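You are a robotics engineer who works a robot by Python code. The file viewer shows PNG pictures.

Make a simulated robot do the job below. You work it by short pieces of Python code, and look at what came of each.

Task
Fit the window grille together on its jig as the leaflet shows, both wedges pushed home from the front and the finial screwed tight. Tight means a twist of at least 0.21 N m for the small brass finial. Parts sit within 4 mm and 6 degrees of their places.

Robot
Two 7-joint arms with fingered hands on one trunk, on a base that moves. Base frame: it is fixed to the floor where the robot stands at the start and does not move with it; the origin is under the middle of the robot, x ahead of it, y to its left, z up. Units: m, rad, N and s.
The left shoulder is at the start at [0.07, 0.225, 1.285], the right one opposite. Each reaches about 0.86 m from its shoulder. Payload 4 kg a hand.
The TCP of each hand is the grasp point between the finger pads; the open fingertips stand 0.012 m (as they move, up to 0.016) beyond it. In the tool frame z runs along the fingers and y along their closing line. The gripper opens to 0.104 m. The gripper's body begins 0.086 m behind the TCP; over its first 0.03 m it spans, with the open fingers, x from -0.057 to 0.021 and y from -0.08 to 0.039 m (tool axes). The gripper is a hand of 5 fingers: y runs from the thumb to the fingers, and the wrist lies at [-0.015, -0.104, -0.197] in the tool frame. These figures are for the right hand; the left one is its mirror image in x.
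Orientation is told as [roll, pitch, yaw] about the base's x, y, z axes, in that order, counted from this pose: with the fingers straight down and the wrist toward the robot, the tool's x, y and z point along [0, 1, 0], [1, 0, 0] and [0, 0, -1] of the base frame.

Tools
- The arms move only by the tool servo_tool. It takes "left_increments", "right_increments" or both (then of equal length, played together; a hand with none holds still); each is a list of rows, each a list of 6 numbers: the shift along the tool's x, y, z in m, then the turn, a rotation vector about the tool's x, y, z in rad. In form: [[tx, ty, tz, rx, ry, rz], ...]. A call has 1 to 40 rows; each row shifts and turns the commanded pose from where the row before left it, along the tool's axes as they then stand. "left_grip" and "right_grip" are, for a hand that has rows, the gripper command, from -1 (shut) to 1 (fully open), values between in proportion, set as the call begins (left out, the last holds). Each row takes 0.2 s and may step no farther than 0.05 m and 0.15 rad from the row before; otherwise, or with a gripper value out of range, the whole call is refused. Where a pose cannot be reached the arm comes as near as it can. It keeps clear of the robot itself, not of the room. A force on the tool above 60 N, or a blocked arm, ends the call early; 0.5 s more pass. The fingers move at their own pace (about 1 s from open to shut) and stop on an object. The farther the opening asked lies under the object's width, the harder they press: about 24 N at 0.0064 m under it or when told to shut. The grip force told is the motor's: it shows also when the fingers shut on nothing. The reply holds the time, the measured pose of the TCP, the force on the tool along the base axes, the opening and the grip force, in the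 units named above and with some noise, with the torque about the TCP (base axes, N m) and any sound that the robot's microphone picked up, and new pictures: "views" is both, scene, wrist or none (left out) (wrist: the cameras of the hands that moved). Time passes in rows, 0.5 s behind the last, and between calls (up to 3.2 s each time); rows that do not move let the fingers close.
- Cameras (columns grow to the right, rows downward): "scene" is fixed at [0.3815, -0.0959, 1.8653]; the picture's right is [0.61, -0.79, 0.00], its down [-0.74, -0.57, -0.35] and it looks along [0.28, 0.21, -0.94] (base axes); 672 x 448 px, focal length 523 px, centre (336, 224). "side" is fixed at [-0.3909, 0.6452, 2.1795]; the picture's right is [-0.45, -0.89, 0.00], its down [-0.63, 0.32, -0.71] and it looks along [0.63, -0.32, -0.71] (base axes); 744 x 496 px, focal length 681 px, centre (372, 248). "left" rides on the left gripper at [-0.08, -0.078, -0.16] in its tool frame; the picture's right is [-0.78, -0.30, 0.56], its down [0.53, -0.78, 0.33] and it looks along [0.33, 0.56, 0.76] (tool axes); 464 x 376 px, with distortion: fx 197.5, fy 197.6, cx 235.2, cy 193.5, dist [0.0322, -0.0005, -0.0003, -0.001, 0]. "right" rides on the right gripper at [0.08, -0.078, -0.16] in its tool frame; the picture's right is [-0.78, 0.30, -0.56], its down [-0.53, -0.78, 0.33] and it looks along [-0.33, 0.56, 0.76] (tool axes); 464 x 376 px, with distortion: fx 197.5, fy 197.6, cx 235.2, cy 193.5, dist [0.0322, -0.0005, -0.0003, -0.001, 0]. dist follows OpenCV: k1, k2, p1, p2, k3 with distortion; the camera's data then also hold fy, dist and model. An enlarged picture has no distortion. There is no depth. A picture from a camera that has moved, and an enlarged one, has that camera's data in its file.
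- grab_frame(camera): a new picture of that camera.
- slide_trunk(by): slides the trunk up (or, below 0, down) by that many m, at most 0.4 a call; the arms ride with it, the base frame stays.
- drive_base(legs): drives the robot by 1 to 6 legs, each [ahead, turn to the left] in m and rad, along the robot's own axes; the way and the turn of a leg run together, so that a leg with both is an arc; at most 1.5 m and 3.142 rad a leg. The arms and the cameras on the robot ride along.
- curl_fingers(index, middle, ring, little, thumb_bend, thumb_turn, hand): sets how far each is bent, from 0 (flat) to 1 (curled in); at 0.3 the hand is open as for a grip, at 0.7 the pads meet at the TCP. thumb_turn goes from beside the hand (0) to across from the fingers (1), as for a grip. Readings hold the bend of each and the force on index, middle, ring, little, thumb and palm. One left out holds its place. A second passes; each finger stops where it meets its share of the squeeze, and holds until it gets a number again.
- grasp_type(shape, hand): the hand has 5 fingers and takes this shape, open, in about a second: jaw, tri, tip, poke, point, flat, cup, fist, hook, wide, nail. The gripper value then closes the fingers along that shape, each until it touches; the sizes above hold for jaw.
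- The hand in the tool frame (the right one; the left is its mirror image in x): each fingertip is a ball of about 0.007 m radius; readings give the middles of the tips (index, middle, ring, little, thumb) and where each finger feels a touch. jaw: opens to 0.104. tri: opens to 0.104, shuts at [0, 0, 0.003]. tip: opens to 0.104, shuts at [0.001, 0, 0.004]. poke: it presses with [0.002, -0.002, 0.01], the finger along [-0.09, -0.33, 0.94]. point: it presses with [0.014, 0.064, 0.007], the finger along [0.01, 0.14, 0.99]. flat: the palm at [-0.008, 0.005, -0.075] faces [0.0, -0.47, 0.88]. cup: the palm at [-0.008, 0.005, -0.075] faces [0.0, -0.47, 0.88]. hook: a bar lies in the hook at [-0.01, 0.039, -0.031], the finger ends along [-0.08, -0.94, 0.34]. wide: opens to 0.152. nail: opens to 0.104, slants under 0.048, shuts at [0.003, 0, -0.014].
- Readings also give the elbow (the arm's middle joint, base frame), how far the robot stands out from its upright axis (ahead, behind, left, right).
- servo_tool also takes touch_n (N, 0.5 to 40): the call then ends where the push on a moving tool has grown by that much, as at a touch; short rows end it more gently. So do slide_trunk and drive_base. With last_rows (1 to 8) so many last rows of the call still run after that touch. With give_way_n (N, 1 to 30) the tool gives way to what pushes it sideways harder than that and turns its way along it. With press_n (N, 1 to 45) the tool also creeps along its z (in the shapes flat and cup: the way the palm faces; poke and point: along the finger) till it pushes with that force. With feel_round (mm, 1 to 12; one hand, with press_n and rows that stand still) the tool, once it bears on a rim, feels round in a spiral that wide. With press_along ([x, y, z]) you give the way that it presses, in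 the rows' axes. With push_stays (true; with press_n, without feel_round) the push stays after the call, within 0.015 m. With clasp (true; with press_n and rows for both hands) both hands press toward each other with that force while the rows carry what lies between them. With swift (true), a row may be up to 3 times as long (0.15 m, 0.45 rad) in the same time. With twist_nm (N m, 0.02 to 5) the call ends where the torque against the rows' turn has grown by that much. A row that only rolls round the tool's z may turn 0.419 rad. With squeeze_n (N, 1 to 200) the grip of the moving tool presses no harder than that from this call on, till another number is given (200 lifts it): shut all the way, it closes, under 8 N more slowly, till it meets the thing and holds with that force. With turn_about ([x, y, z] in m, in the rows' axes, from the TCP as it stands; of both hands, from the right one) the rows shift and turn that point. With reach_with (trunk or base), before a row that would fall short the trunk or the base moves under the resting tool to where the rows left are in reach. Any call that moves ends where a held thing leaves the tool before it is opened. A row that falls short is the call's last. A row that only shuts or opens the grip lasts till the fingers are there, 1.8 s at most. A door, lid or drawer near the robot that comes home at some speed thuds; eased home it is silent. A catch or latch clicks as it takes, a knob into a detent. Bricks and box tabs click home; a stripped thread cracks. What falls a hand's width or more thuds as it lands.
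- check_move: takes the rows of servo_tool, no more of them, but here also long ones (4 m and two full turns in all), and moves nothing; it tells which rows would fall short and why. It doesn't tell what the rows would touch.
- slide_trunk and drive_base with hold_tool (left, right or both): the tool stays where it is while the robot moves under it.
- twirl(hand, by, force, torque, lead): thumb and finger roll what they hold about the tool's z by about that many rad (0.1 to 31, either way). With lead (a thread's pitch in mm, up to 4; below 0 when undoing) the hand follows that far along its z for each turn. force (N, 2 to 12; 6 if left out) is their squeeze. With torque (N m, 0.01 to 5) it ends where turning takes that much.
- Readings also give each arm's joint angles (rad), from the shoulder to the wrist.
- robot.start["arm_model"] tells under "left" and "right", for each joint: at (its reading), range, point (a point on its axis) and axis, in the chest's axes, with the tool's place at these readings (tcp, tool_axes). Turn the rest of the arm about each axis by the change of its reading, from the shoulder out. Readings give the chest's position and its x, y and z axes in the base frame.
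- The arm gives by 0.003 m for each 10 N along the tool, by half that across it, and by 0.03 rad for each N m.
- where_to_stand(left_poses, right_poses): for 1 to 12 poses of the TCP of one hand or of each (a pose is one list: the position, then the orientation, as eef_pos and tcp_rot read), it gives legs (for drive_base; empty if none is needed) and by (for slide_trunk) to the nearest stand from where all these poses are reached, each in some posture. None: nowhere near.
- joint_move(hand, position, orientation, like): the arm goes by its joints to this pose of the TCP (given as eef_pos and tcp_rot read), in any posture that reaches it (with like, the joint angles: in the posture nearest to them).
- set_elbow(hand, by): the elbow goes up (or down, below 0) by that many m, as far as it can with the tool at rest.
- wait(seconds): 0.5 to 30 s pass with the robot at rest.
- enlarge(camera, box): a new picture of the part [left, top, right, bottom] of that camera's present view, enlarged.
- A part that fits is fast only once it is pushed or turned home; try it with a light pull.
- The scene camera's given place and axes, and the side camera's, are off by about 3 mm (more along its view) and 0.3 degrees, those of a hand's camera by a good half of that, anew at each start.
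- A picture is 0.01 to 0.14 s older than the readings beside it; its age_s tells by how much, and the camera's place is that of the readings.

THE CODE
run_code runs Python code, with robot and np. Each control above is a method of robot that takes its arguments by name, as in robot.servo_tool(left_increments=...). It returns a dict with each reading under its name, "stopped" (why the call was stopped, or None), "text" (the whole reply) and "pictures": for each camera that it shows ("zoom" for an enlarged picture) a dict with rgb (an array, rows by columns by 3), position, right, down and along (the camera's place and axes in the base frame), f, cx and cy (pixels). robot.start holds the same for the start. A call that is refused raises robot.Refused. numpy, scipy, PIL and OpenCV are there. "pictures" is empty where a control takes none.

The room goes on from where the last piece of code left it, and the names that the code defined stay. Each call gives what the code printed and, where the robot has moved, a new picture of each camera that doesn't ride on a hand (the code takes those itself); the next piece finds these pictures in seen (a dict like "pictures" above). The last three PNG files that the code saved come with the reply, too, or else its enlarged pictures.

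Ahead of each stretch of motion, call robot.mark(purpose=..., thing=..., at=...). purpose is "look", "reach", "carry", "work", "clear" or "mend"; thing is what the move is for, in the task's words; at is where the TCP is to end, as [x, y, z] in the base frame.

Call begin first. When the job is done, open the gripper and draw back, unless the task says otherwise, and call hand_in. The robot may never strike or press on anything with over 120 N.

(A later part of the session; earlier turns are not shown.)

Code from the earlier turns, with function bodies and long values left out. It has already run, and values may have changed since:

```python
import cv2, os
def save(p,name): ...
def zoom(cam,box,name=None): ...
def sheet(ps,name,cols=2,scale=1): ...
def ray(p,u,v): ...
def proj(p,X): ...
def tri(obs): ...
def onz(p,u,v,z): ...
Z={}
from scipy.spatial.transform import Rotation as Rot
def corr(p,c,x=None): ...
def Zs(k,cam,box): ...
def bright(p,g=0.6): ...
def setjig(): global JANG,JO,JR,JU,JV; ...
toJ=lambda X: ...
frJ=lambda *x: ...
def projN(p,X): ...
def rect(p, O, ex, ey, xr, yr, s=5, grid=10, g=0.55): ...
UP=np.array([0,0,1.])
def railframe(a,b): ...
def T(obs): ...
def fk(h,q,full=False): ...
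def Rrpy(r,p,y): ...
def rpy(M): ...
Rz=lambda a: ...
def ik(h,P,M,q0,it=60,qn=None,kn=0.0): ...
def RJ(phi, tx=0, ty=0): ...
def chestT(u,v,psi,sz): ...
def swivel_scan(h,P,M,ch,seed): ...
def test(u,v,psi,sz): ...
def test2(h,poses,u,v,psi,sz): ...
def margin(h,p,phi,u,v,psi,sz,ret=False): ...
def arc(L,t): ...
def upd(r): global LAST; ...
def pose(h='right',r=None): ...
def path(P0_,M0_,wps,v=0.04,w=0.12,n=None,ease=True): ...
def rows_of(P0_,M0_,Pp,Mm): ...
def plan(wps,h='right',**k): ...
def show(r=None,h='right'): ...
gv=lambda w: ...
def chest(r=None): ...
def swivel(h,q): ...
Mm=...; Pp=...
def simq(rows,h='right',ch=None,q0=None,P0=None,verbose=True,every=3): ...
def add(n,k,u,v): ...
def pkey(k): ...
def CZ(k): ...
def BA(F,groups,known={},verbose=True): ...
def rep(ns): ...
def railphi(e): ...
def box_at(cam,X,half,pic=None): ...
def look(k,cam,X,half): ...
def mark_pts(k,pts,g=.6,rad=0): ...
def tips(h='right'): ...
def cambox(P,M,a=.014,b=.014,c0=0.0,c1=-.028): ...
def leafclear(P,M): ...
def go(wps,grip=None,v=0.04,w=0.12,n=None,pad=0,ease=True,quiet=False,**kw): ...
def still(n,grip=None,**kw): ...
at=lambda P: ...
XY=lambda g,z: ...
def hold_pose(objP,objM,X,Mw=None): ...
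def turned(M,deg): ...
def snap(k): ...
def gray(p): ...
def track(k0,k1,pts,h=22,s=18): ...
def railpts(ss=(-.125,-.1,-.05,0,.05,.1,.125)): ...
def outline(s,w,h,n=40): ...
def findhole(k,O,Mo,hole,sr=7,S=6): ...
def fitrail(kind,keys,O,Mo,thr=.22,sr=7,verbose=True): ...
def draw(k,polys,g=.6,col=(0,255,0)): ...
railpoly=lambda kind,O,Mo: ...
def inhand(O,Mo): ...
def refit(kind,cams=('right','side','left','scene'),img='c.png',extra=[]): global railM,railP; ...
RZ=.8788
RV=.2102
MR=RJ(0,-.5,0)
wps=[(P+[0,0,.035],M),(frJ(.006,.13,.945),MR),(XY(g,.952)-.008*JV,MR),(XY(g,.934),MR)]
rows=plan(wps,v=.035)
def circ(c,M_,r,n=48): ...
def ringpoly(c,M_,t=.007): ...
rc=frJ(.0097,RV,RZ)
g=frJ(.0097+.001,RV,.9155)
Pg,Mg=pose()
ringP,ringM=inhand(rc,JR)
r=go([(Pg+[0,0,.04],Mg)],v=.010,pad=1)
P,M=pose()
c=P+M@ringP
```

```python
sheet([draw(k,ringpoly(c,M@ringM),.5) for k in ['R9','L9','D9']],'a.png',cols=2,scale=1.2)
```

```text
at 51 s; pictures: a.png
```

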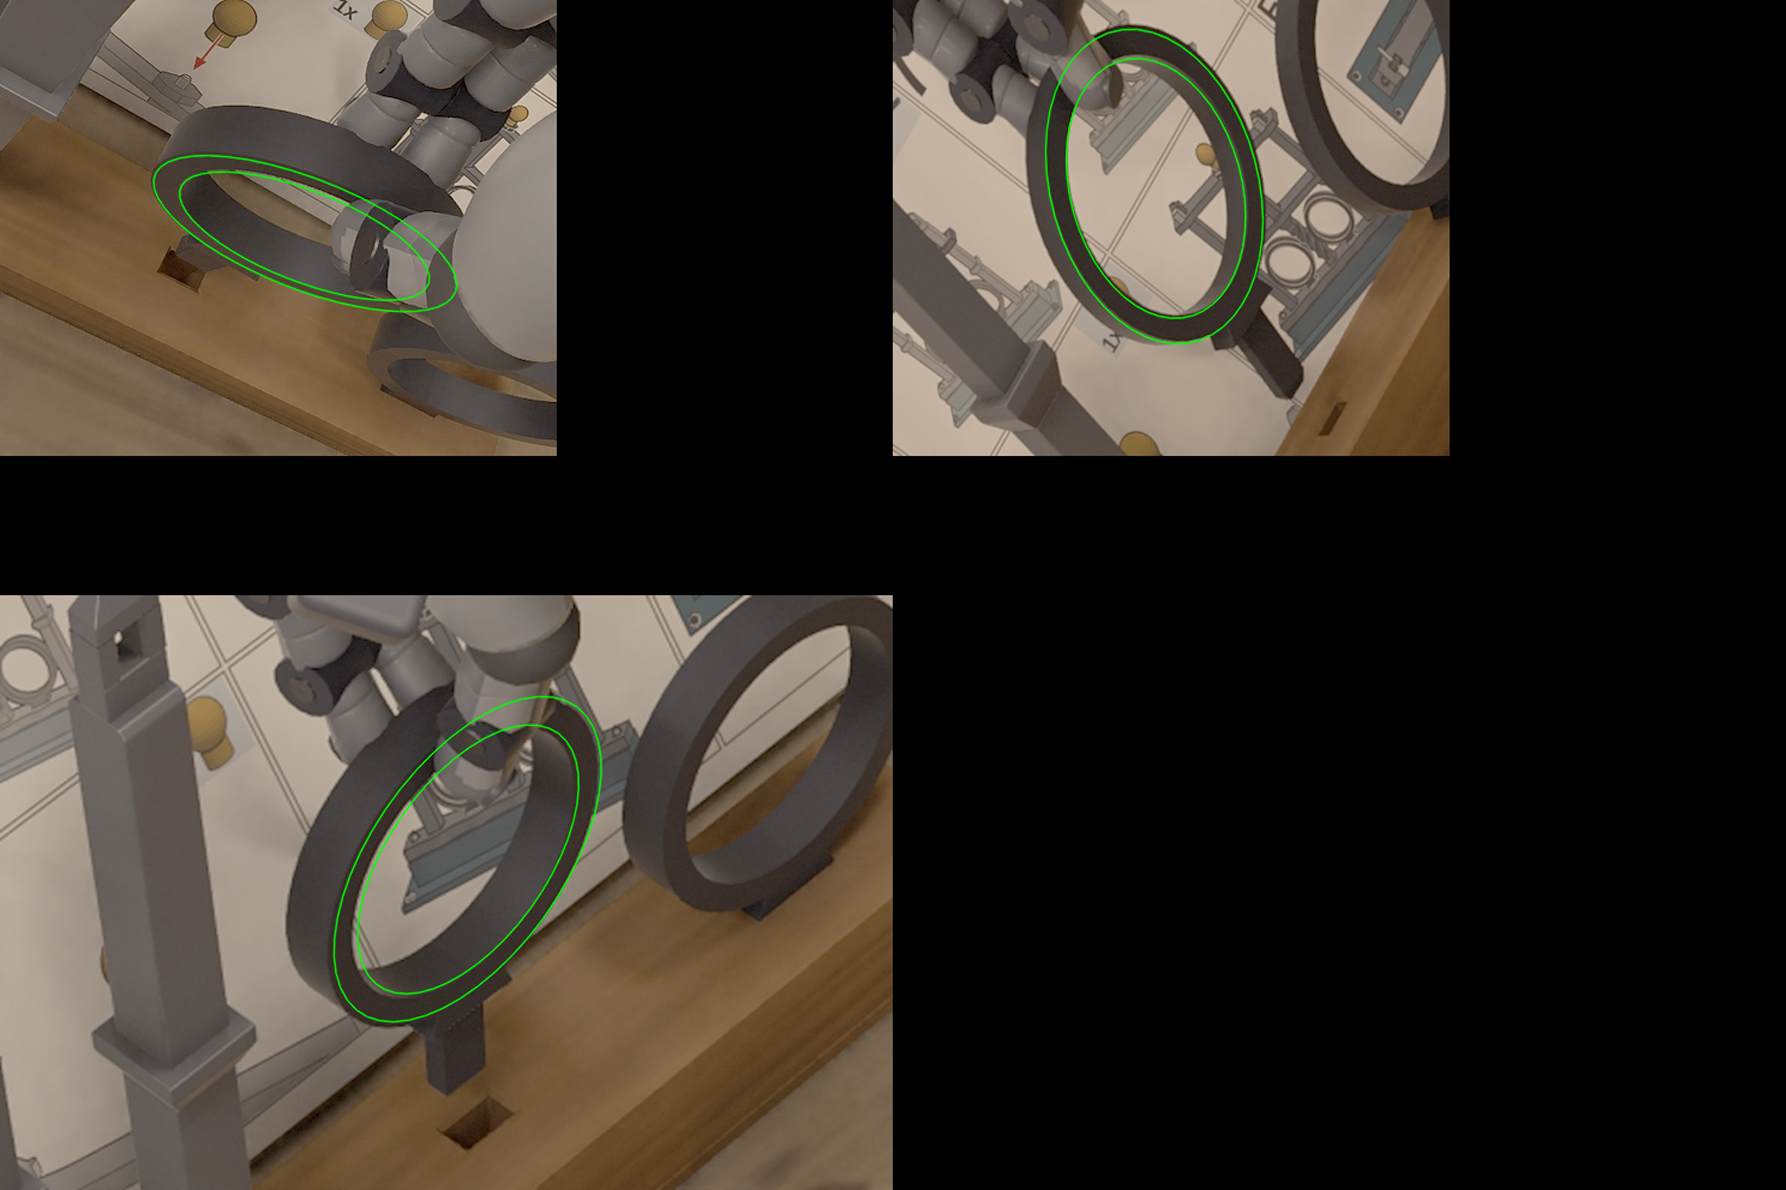

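```python
print(T([('D9',447/1.2,(1094-595)/1.2),('L9',(1287-893)/1.2,398/1.2)]),T([('D9',485/1.2,(1060-595)/1.2),('L9',(1303-893)/1.2,372/1.2)]),toJ(c))
def box(c,M_,a,b,z0,z1):
    q=lambda x,y,z:c+M_@[x*a,y*b,z]
    return [[q(-1,-1,z1),q(-1,-1,z0),q(1,-1,z0),q(1,-1,z1)],[q(-1,1,z1),q(-1,1,z0),q(-1,-1,z0)]]
def fitring(keys,c,M_,t=.007,verbose=True):
    # fit position and tilts of the ring's front face (inner and outer circle) to picture edges
    a=np.linspace(0,2*np.pi,72,endpoint=False); G={}
    for k in keys:
        g=np.log(cv2.GaussianBlur(np.asarray(Z[k]['rgb']).astype(np.float32),(0,0),1.0)+6)
        G[k]=np.sqrt(np.sqrt((cv2.Sobel(g,cv2.CV_32F,1,0)**2+cv2.Sobel(g,cv2.CV_32F,0,1)**2).sum(2)))
    from scipy.ndimage import map_coordinates
    from scipy.optimize import minimize
    L=np.r_[np.c_[.0373*np.cos(a),0*a-t,.0373*np.sin(a)],np.c_[.0311*np.cos(a),0*a-t,.0311*np.sin(a)]]; L=L[L[:,2]<.026]
    cs={k:CZ(k) for k in keys}
    def get(x): return c+x[:3]/1000,M_@Rot.from_rotvec([x[3]/40,0,x[4]/40]).as_matrix()
    def cost(x,GG):
        c2,M2=get(x); X=c2+L@M2.T; s=0
        for k in keys:
            u,v=projN(cs[k],X); s+=map_coordinates(GG[k],[v-.5,u-.5],order=1).mean()
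        return -s+1e-3*(x@x)
    x=np.zeros(5)
    for sg in (3,1.5,.5):
        GG={k:cv2.GaussianBlur(G[k],(0,0),sg) for k in keys}; x=minimize(cost,x,args=(GG,),method='Powell',options=dict(xtol=.02)).x
    c2,M2=get(x)
    if verbose: print('ring',(toJ(c2)*1000).round(1),'rot deg',np.degrees(Rot.from_matrix(JR.T@M2).as_rotvec()).round(2),'tip',(toJ(c2-M2[:,2]*TL)*1000).round(1))
    return c2,M2
TL=.068
Ph,Mh=hold_pose(ringP,ringM,frJ(-.0496,0.0003,.921))
P,M=pose()
r=go([(frJ(-.02,.11,Ph[2]+.008),Mh),(Ph,Mh)],v=.03,pad=1)
def ringlook(img='a.png'):
    global ringP,ringM
    P,M=pose(); c=P+M@ringP; M_=M@ringM
    look('R9','right',c-[0,0,.03],55); look('D9','side',c-[0,0,.025],36); look('L9','left',c-[0,0,.025],36); look('S9','scene',c-[0,0,.02],36)
    c,M_=fitring(['D9','R9'],c,M_)
    hs=railpoly('bot',frJ(.0004,.0003,.845),JR)
    sheet([draw(k,ringpoly(c,M_)+box(c,M_,.0055,.003,-TL,-.043)+hs,.5) for k in ['R9','L9','D9','S9']],img,cols=2,scale=1.2)
    return c,M_
c,M_=ringlook()
```

```text
(array([  1.3, 207.4, 853.7]), [1.0, 1.0]) (array([ 13. , 208.8, 852.7]), [0.5, 0.5]) [0.0098 0.2112 0.9202]
t 53.2 stopped None | TCP [-48.3   0.4 957.4] phi,rv,ru [0.2  0.29 0.8 ] | F(J) [ 0.7 -0.5 -2. ] T(J) [-0.   -0.01  0.01] | w 0.0051 gf 12.0 ff [6.2, 7.2, 0.1, 0.0, 13.4, 0.0]
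   elbow [0.244 0.018 1.218] q [1.365, 0.588, -1.826, 2.204, 0.628, -1.698, 2.07] chest z 1.2798
    ["right joints allow a turn about the tool's z of: [1.047, -1.571]", 'stops so far: 1']
ring [-49.8   0.6 919. ] rot deg [ 0.16  0.07 -2.95] tip [-49.9   0.8 851. ]
at 53 s; pictures: scene, side, a.png
```

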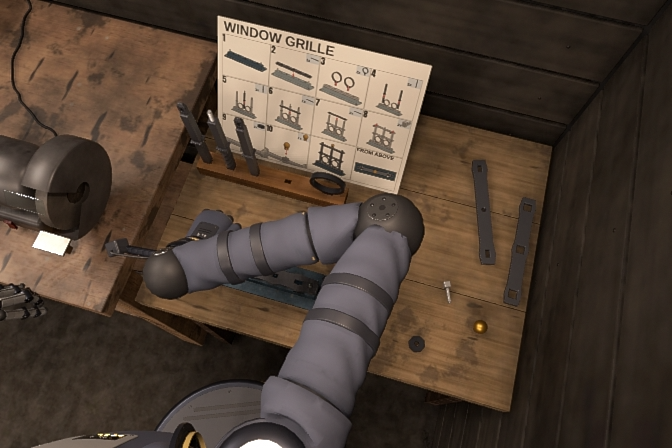

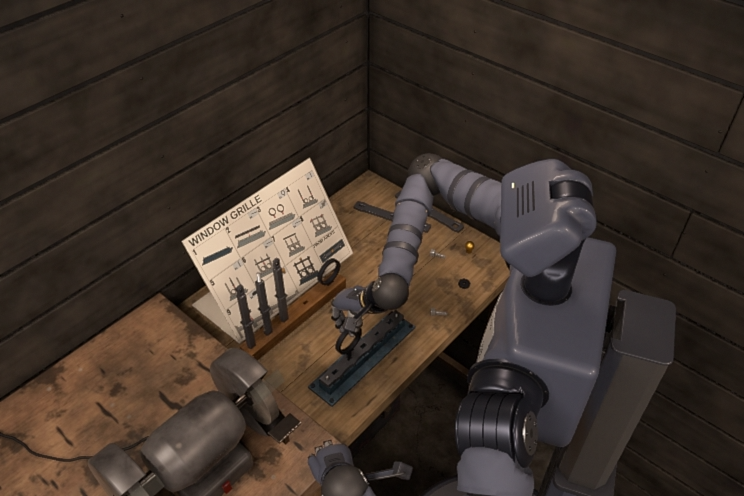

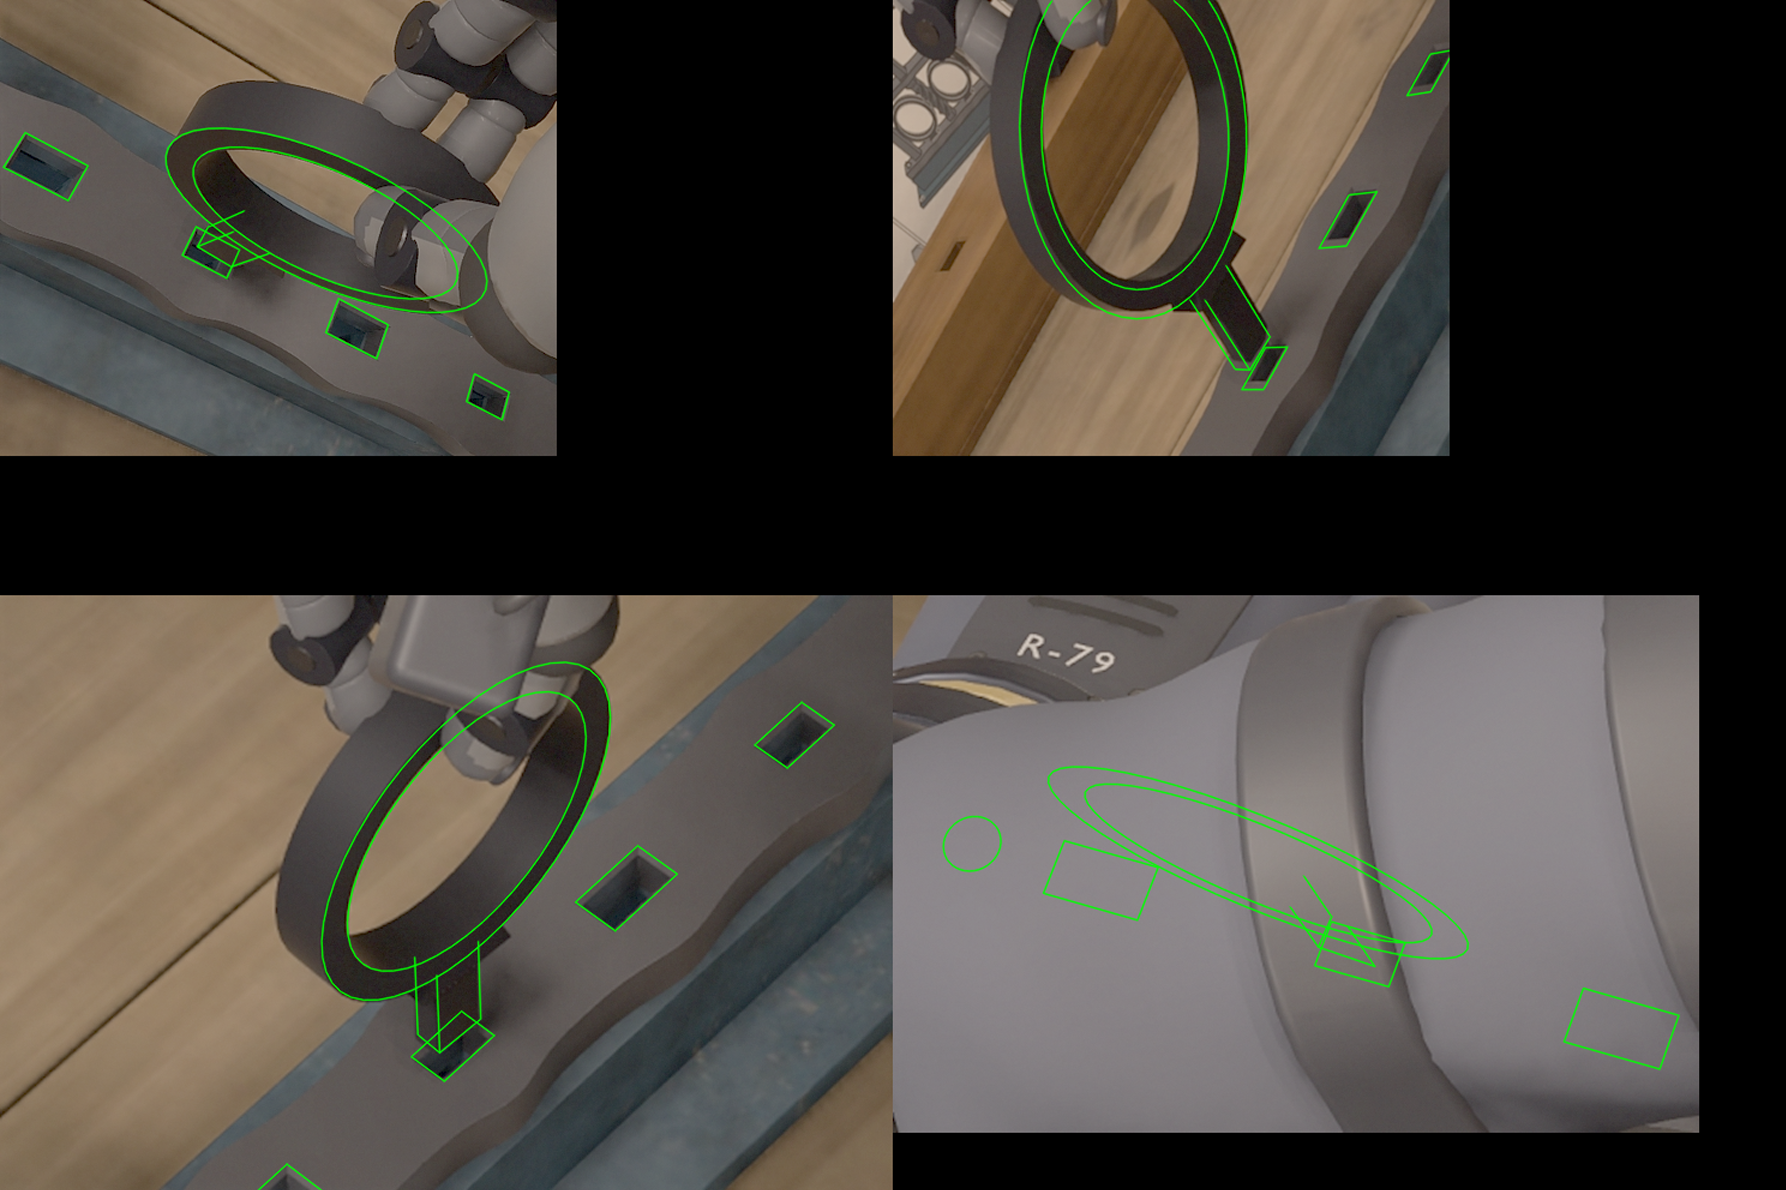

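```python
ringP,ringM=inhand(c,M_)
Ph,Mh=hold_pose(ringP,ringM,frJ(-.0496,0.0003,.916))
r=go([(Ph,Mh),(Ph-[0,0,.034],Mh)],v=.005,w=.025,ease=False,touch_n=6); print(r.get('right_touch'))
c,M_=ringlook()
```

```text
t 55.9 stopped stopped in row 9 (right hand): the force on the tool changed by as much as was asked; the commanded pose now lies on the row's line, as far along as the tool got | TCP [-48.1  -0.1 926.3] phi,rv,ru [3.35 0.18 0.22] | F(J) [-1.1  0.7 -0.1] T(J) [-0.03  0.02  0.02] | w 0.0035 gf 11.8 ff [5.9, 7.4, 0.0, 0.0, 13.0, 0.1]
   elbow [0.249 0.016 1.2  ] q [1.307, 0.595, -1.864, 2.164, 0.543, -1.621, 2.032] chest z 1.2797
    ["right joints allow a turn about the tool's z of: [1.047, -1.396]", 'stops so far: 1', "stopped in row 9 (right hand): the force on the tool changed by as much as was asked; the commanded pose now lies on the row's line, as far along as the tool got"]
[[0.0085, 0.0051, 0.0042], [-0.0086, 0.0038, 0.004], None, None, [0.0007, -0.0076, 0.0045]]
ring [-49.7  -0.4 889. ] rot deg [ 0.58 -0.07  0.66] tip [-49.6   0.3 821. ]
at 56 s; pictures: scene, side, a.png
```

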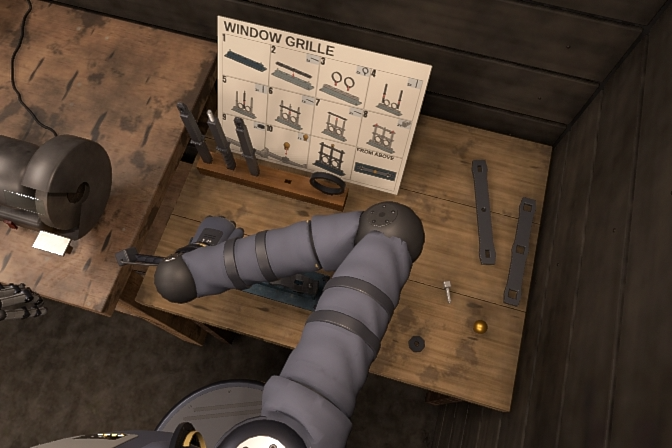

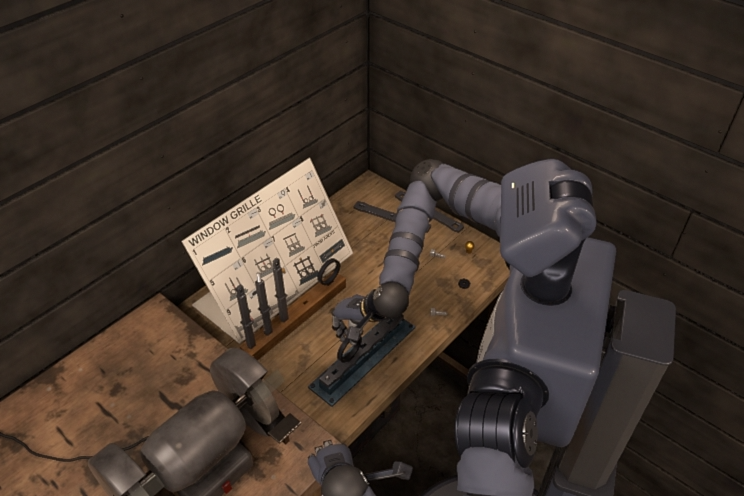

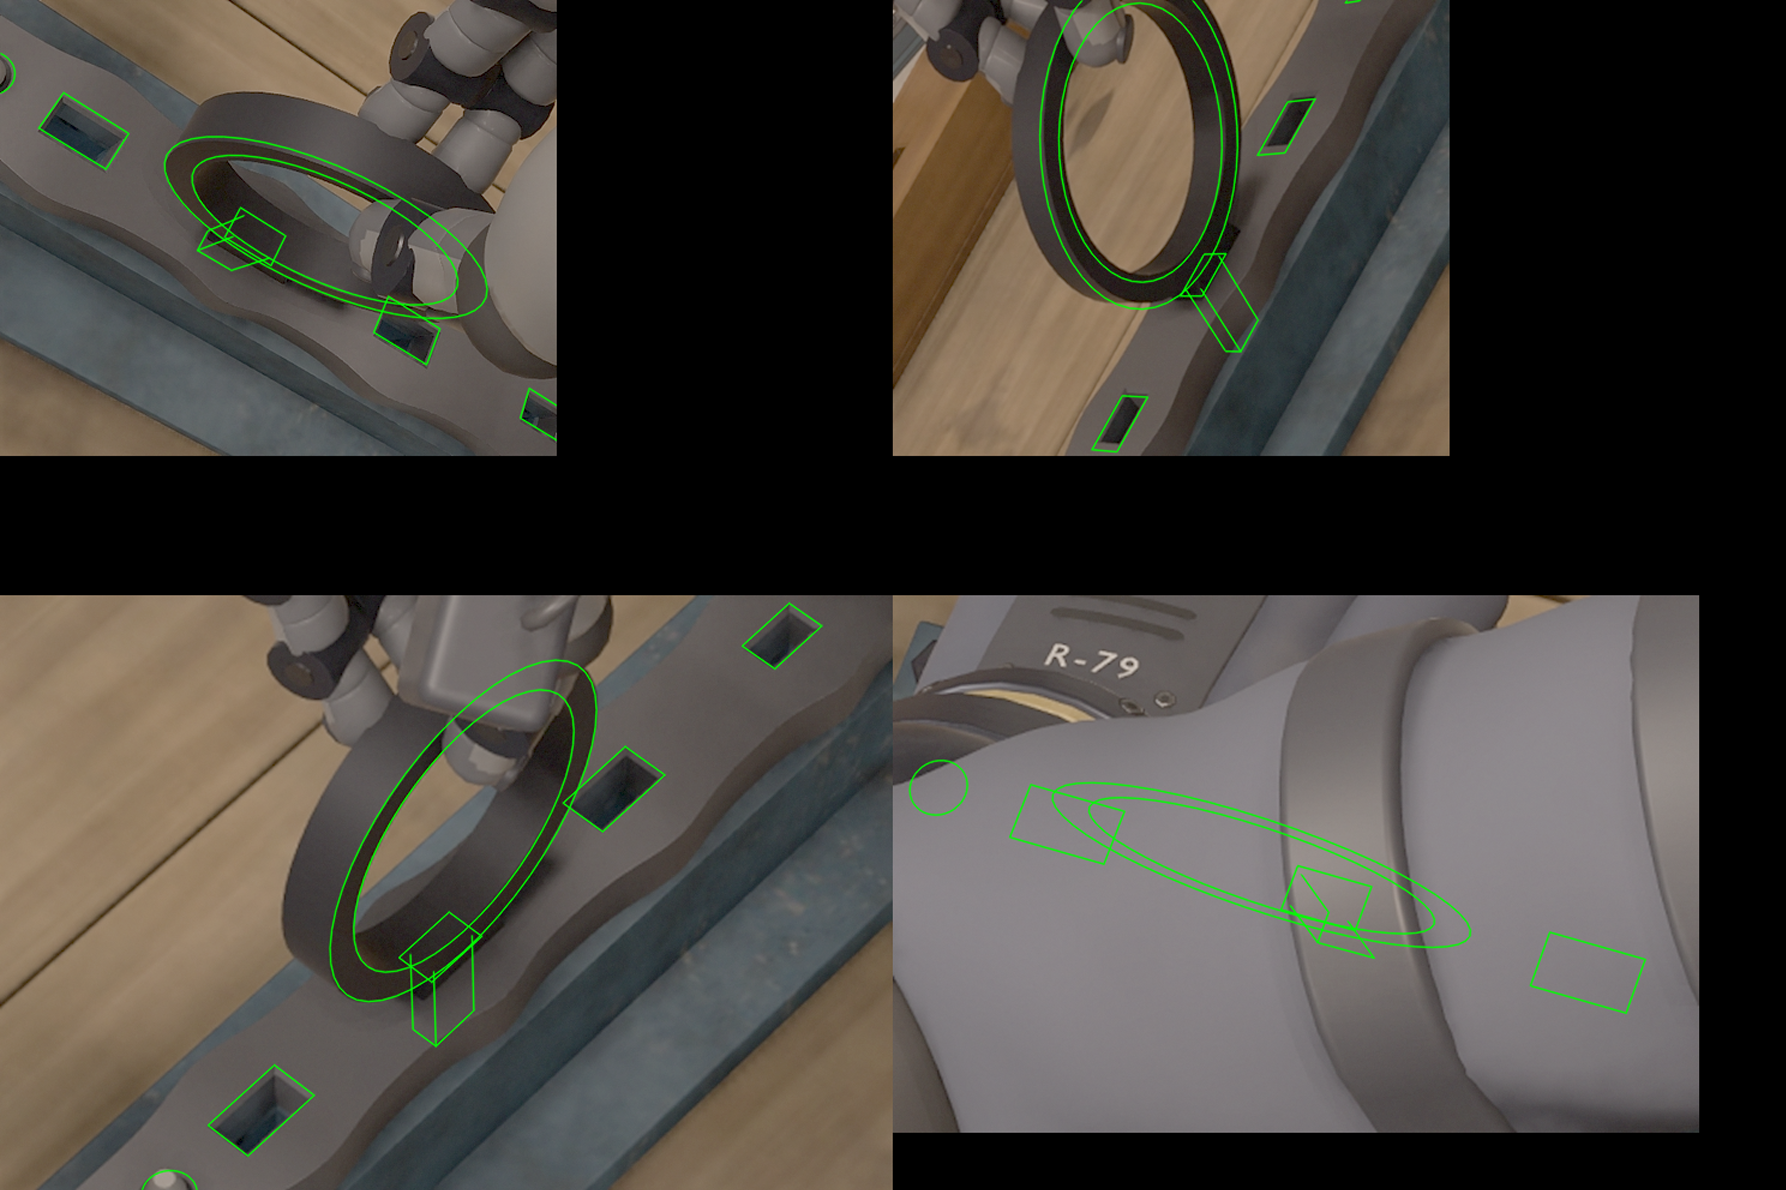

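```python
P,M=pose()
robot.mark(purpose='clear',thing='ring',at=at(P+[0,0,.03]))
r=still(2,grip=gv(.036))
rc=frJ(.0997,RV,RZ); g=frJ(.0997+.001,RV,.9155); MR=RJ(2.5,-.3,0)
robot.mark(purpose='reach',thing='second ring',at=at(g))
r=go([(P+[0,0,.028],M),(frJ(.03,.11,.962),MR),(XY(g,.950)-.003*JV,MR),(XY(g,.930),MR),(g,MR)],v=.035,pad=1)
look('R9','right',rc,70); look('D9','side',rc+[0,0,.02],32)
c,M_=fitring(['D9','R9'],rc,JR)
sheet([draw(k,ringpoly(c,M_)+[t+outline(0,2,None) for t in tips()]) for k in ['R9','D9']],'a.png')
```

```text
t 57.5 stopped None | TCP [-48.3   0.2 926.1] phi,rv,ru [3.35 0.07 0.23] | F(J) [-0.5  0.7  0.1] T(J) [0.   0.03 0.02] | w 0.036 gf 0.1 ff [0.0, 0.1, 0.0, 0.1, 0.0, 0.0]
   elbow [0.249 0.016 1.2  ] q [1.306, 0.593, -1.864, 2.162, 0.543, -1.621, 2.03] chest z 1.2798
    ["right joints allow a turn about the tool's z of: [1.047, -1.396]", 'stops so far: 1']
t 60.6 stopped None | TCP [101.4 209.4 914.5] phi,rv,ru [ 2.32 -0.04  0.4 ] | F(J) [0.8 0.4 0.4] T(J) [ 0.03  0.03 -0.02] | w 0.036 gf 0.0 ff [0.1, 0.0, 0.1, 0.0, 0.0, 0.0]
   elbow [ 0.371 -0.029  1.239] q [1.375, 1.0, -1.847, 1.723, 0.665, -0.97, 1.482] chest z 1.283
    ["right joints allow a turn about the tool's z of: [2.793, -0.698]", 'stops so far: 1']
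ring [ 99.4 210.7 878.4] rot deg [ 0.05  0.   -0.16] tip [ 99.4 210.7 810.4]
at 61 s; pictures: scene, side, a.png
```

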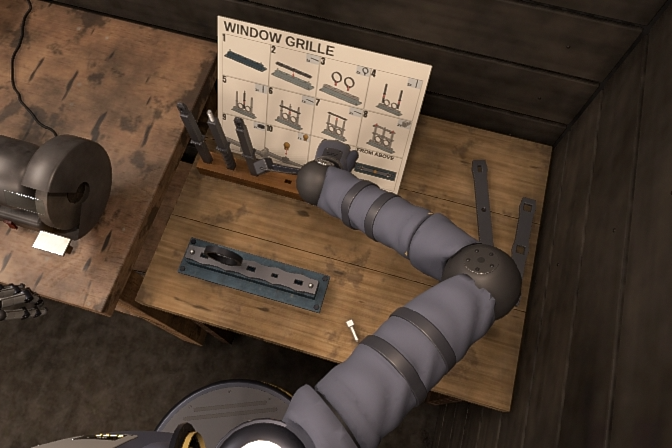

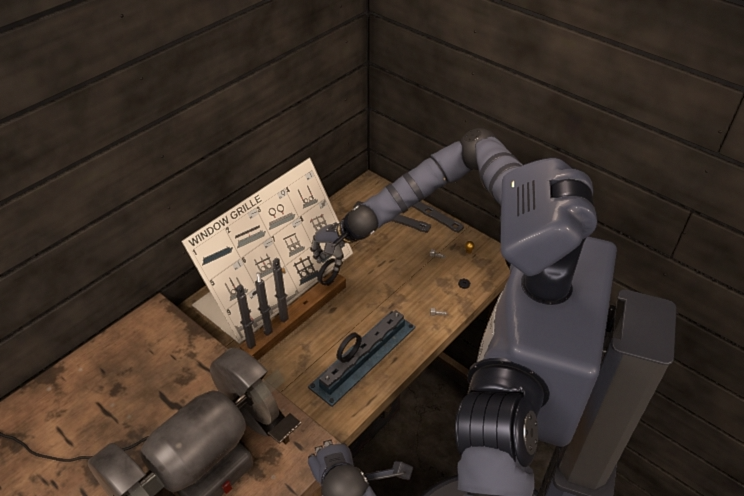

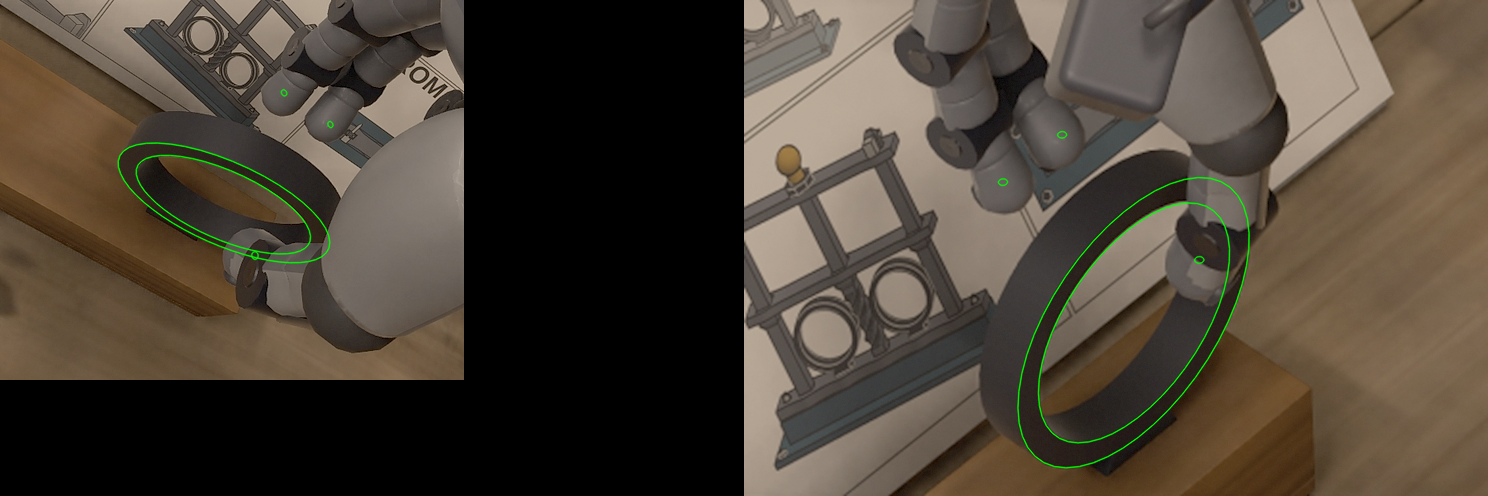

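```python
P,M=pose()
r=go([(P+frJ(0,.001,.0005)-JO,M)],n=1,ease=False,pad=4,grip=-1,squeeze_n=12); print(r['right_fingertips'],r.get('right_touch'))
assert min(r['right_finger forces'][0]+r['right_finger forces'][1],r['right_finger forces'][4])>6
Pg,Mg=pose(); ringP,ringM=inhand(c,M_)
Ph,Mh=hold_pose(ringP,ringM,frJ(.0504,0.0003,.9215))
robot.mark(purpose='carry',thing='second ring',at=at(Ph-[0,0,.033]))
Pp,Mm=path(Pg,Mg,[(Pg+[0,0,.034],Mg)],v=.011,ease=False)
P2,M2=path(Pp[-1],Mm[-1],[(Pg+[0,0,.046]-.02*JV,Mg),(frJ(.07,.09,Ph[2]+.008),Mh),(Ph,Mh)],v=.03)
rows=rows_of(Pg,Mg,np.r_[Pp,P2],np.r_[Mm,M2])+[[0.]*6]; o=simq(rows,every=6)
r=upd(robot.servo_tool(right_increments=rows)); show(r)
c,M_=ringlook()
```

```text
t 62.0 stopped None | TCP [ 99.7 210.6 916.4] phi,rv,ru [ 2.43 -0.04  0.4 ] | F(J) [ 1.3  0.  -0.2] T(J) [-0.01  0.    0.03] | w 0.0065 gf 12.6 ff [1.4, 1.3, 0.0, 0.1, 2.7, 0.1]
   elbow [ 0.371 -0.029  1.239] q [1.379, 0.997, -1.845, 1.719, 0.668, -0.97, 1.477] chest z 1.283
    ["right joints allow a turn about the tool's z of: [2.618, -0.698]", 'stops so far: 1']
[[0.0084, 0.0076, 0.0036], [-0.009, 0.0073, 0.004], [-0.0255, -0.0068, -0.0551], [-0.0359, -0.0077, -0.0621], [-0.0003, -0.0173, 0.0025]] [[0.0095, 0.0026, 0.0036], [-0.0088, 0.002, 0.0037], None, None, [0.0001, -0.0101, 0.0031]]
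Traceback (most recent call last):
  File "code53", line 4, in <module>
    assert min(r['right_finger forces'][0]+r['right_finger forces'][1],r['right_finger forces'][4])>6
           ^^^^^^^^^^^^^^^^^^^^^^^^^^^^^^^^^^^^^^^^^^^^^^^^^^^^^^^^^^^^^^^^^^^^^^^^^^^^^^^^^^^^^^^^^^
AssertionError
at 62 s; pictures: scene, side
```

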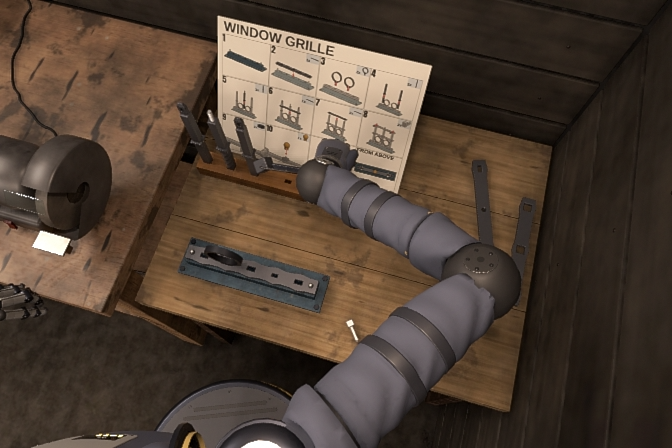

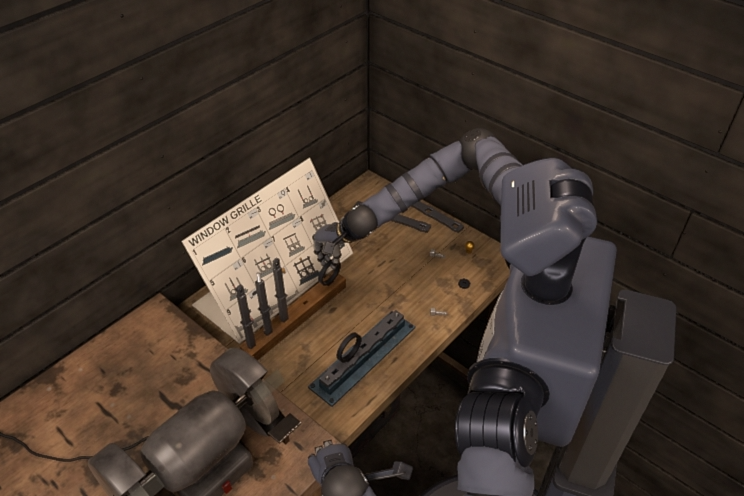

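```python
r=upd(robot.wait(seconds=.5)); show(r); print(r['right_fingertips'],r.get('right_touch'))
assert min(r['right_finger forces'][0]+r['right_finger forces'][1],r['right_finger forces'][4])>6
look('R9','right',rc,70); look('D9','side',rc+[0,0,.02],32)
c,M_=fitring(['D9','R9'],rc,JR)
Pg,Mg=pose(); ringP,ringM=inhand(c,M_)
Ph,Mh=hold_pose(ringP,ringM,frJ(.0504,0.0003,.9215))
robot.mark(purpose='carry',thing='second ring',at=at(Ph-[0,0,.033]))
def lift_carry(h,wps,vl=.011,v=.03):
    Pg,Mg=pose()
    Pp,Mm=path(Pg,Mg,[(Pg+[0,0,h],Mg)],v=vl,ease=False)
    P2,M2=path(Pp[-1],Mm[-1],wps,v=v)
    return rows_of(Pg,Mg,np.r_[Pp,P2],np.r_[Mm,M2])+[[0.]*6]
rows=lift_carry(.034,[(Pg+[0,0,.046]-.02*JV,Mg),(frJ(.07,.09,Ph[2]+.008),Mh),(Ph,Mh)]); o=simq(rows,every=6)
r=upd(robot.servo_tool(right_increments=rows)); show(r)
c,M_=ringlook()
```

```text
t 62.5 stopped None | TCP [ 99.8 210.7 916.1] phi,rv,ru [ 2.32 -0.04  0.4 ] | F(J) [-0.2  0.9  0.4] T(J) [ 0.02  0.05 -0.01] | w 0.0048 gf 12.3 ff [6.9, 5.5, 0.1, 0.0, 11.8, 0.0]
   elbow [ 0.371 -0.029  1.239] q [1.377, 0.997, -1.845, 1.719, 0.667, -0.97, 1.478] chest z 1.283
    ['stops so far: 1']
[[0.0078, 0.0081, 0.0043], [-0.009, 0.0073, 0.004], [-0.025, -0.0071, -0.0606], [-0.0361, -0.0069, -0.0655], [-0.0002, -0.0139, 0.003]] [[0.0089, 0.0034, 0.006], [-0.0093, 0.0026, 0.0037], None, None, [0.0002, -0.0091, 0.0027]]
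ring [ 99.7 209.1 878.9] rot deg [1.27 0.   0.56] tip [ 99.7 210.6 811. ]
   0 tcp [0.1   0.211 0.925] elb [ 0.372 -0.027  1.244] umax 0.381 sw 103 q [ 1.39  1.   -1.84  1.73  0.68 -0.99  1.47] err 0.0
   6 tcp [0.095 0.162 0.965] elb [ 0.393 -0.039  1.259] umax 0.4 sw 100 q [ 1.46  1.08 -1.83  1.97  0.7  -1.15  1.52] err 0.0
   12 tcp [0.052 0.011 0.96 ] elb [ 0.363 -0.022  1.236] umax 0.38 sw 96 q [ 1.37  0.97 -1.87  2.38  0.54 -1.54  1.91] err 0.0
   14 tcp [0.05  0.003 0.959] elb [ 0.36  -0.021  1.233] umax 0.377 sw 95 q [ 1.36  0.96 -1.87  2.4   0.53 -1.56  1.93] err 0.0
t 65.8 stopped None | TCP [ 52.2   3.6 957.7] phi,rv,ru [ 1.86  0.25 -1.1 ] | F(J) [-0.6 -0.7 -1.6] T(J) [ 0.02  0.   -0.02] | w 0.0054 gf 12.0 ff [6.2, 5.9, 0.0, 0.0, 12.2, 0.0]
   elbow [ 0.362 -0.02   1.235] q [1.363, 0.965, -1.878, 2.403, 0.529, -1.55, 1.932] chest z 1.2831
    ["right joints allow a turn about the tool's z of: [1.047, -1.222]", 'stops so far: 1']
ring [ 50.5  -2.4 921.8] rot deg [-1.7   0.29  1.96] tip [ 50.2  -4.5 853.8]
at 66 s; pictures: scene, side, a.png
```

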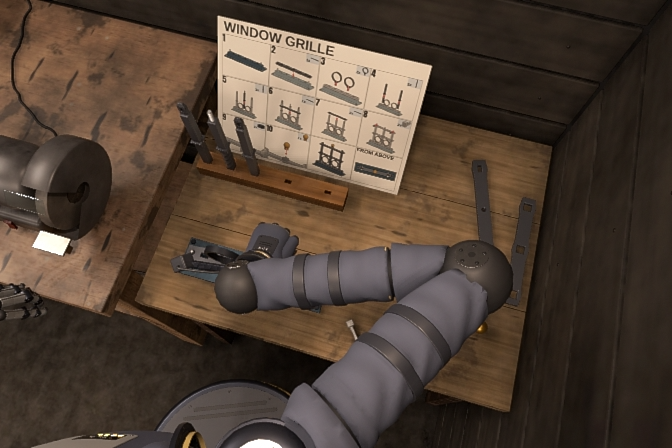

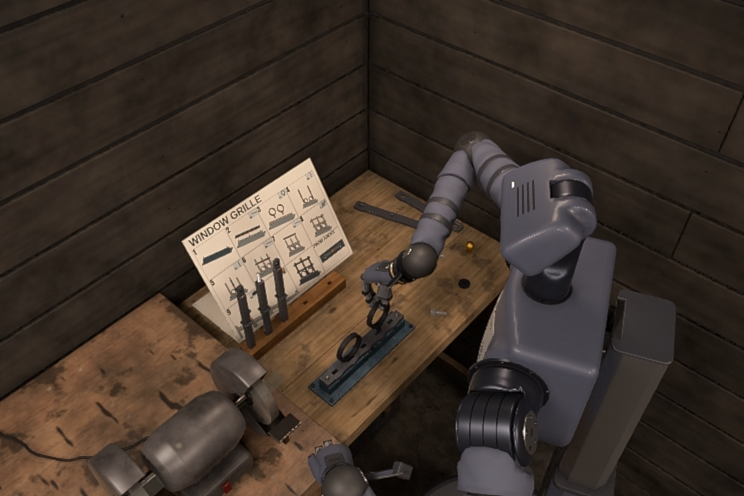

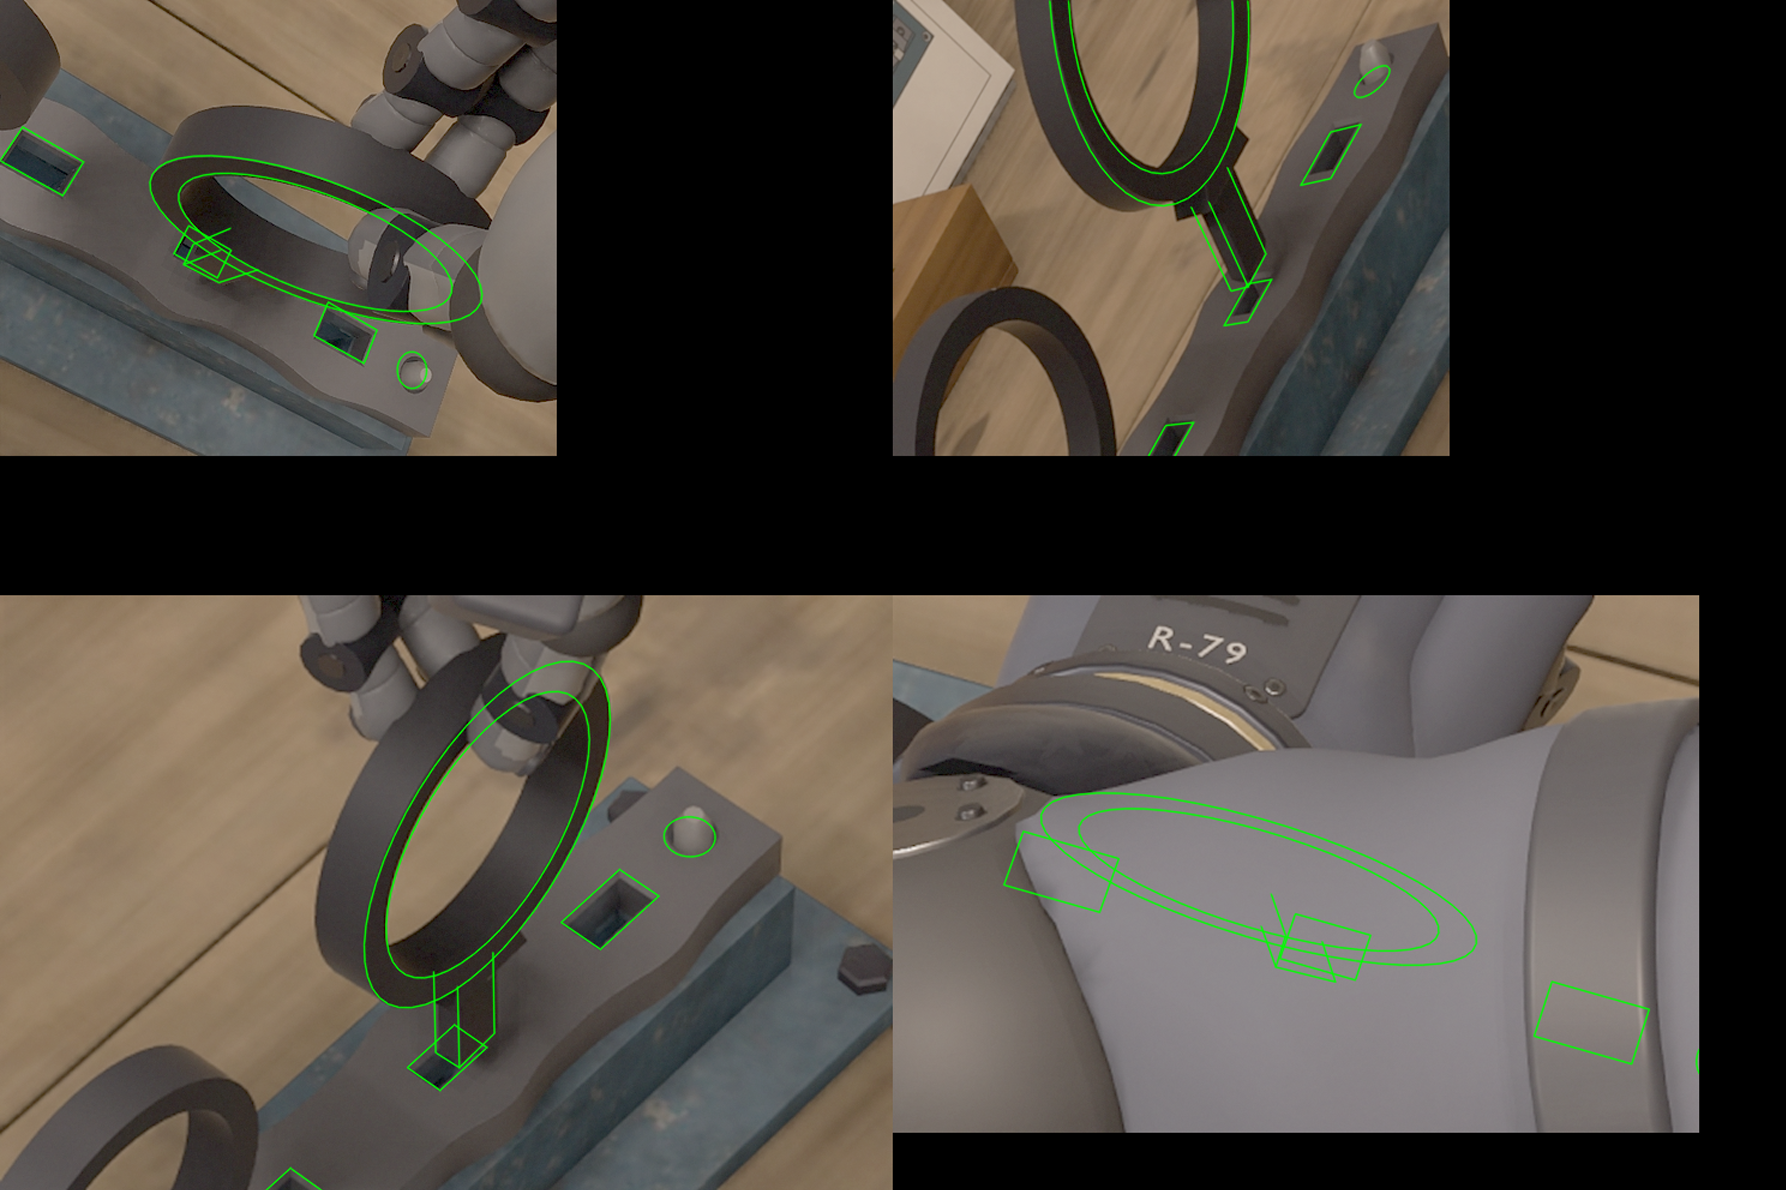

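```python
ringP,ringM=inhand(c,M_)
Ph,Mh=hold_pose(ringP,ringM,frJ(.0501,0.0003,.917))
r=go([(Ph,Mh),(Ph-[0,0,.034],Mh)],v=.005,w=.02,ease=False,touch_n=6); print(r.get('right_touch'))
c,M_=ringlook(img='d.png')
sheet([draw(k,ringpoly(c,M_),.5) for k in ['L9','D9']],'a.png'); os.remove('d.png')
```

```text
t 68.6 stopped stopped in row 10 (right hand): the force on the tool changed by as much as was asked; the commanded pose now lies on the row's line, as far along as the tool got | TCP [ 51.4   4.8 925.2] phi,rv,ru [ 0.14 -0.11  0.75] | F(J) [-0.1  0.  -1.3] T(J) [-0.    0.02  0.  ] | w 0.0058 gf 12.0 ff [5.3, 6.7, 0.0, 0.1, 12.2, 0.0]
   elbow [ 0.351 -0.021  1.214] q [1.271, 0.922, -1.908, 2.34, 0.407, -1.557, 1.993] chest z 1.2831
    ["right joints allow a turn about the tool's z of: [1.047, -1.396]", 'stops so far: 1', "stopped in row 10 (right hand): the force on the tool changed by as much as was asked; the commanded pose now lies on the row's line, as far along as the tool got"]
[[0.009, 0.0011, 0.0043], [-0.008, 0.0026, 0.0044], None, None, [-0.0004, -0.0101, 0.0026]]
ring [ 49.2  -0.1 888.7] rot deg [-2.   -0.08 -1.26] tip [ 49.3  -2.4 820.7]
at 69 s; pictures: scene, side, a.png
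```

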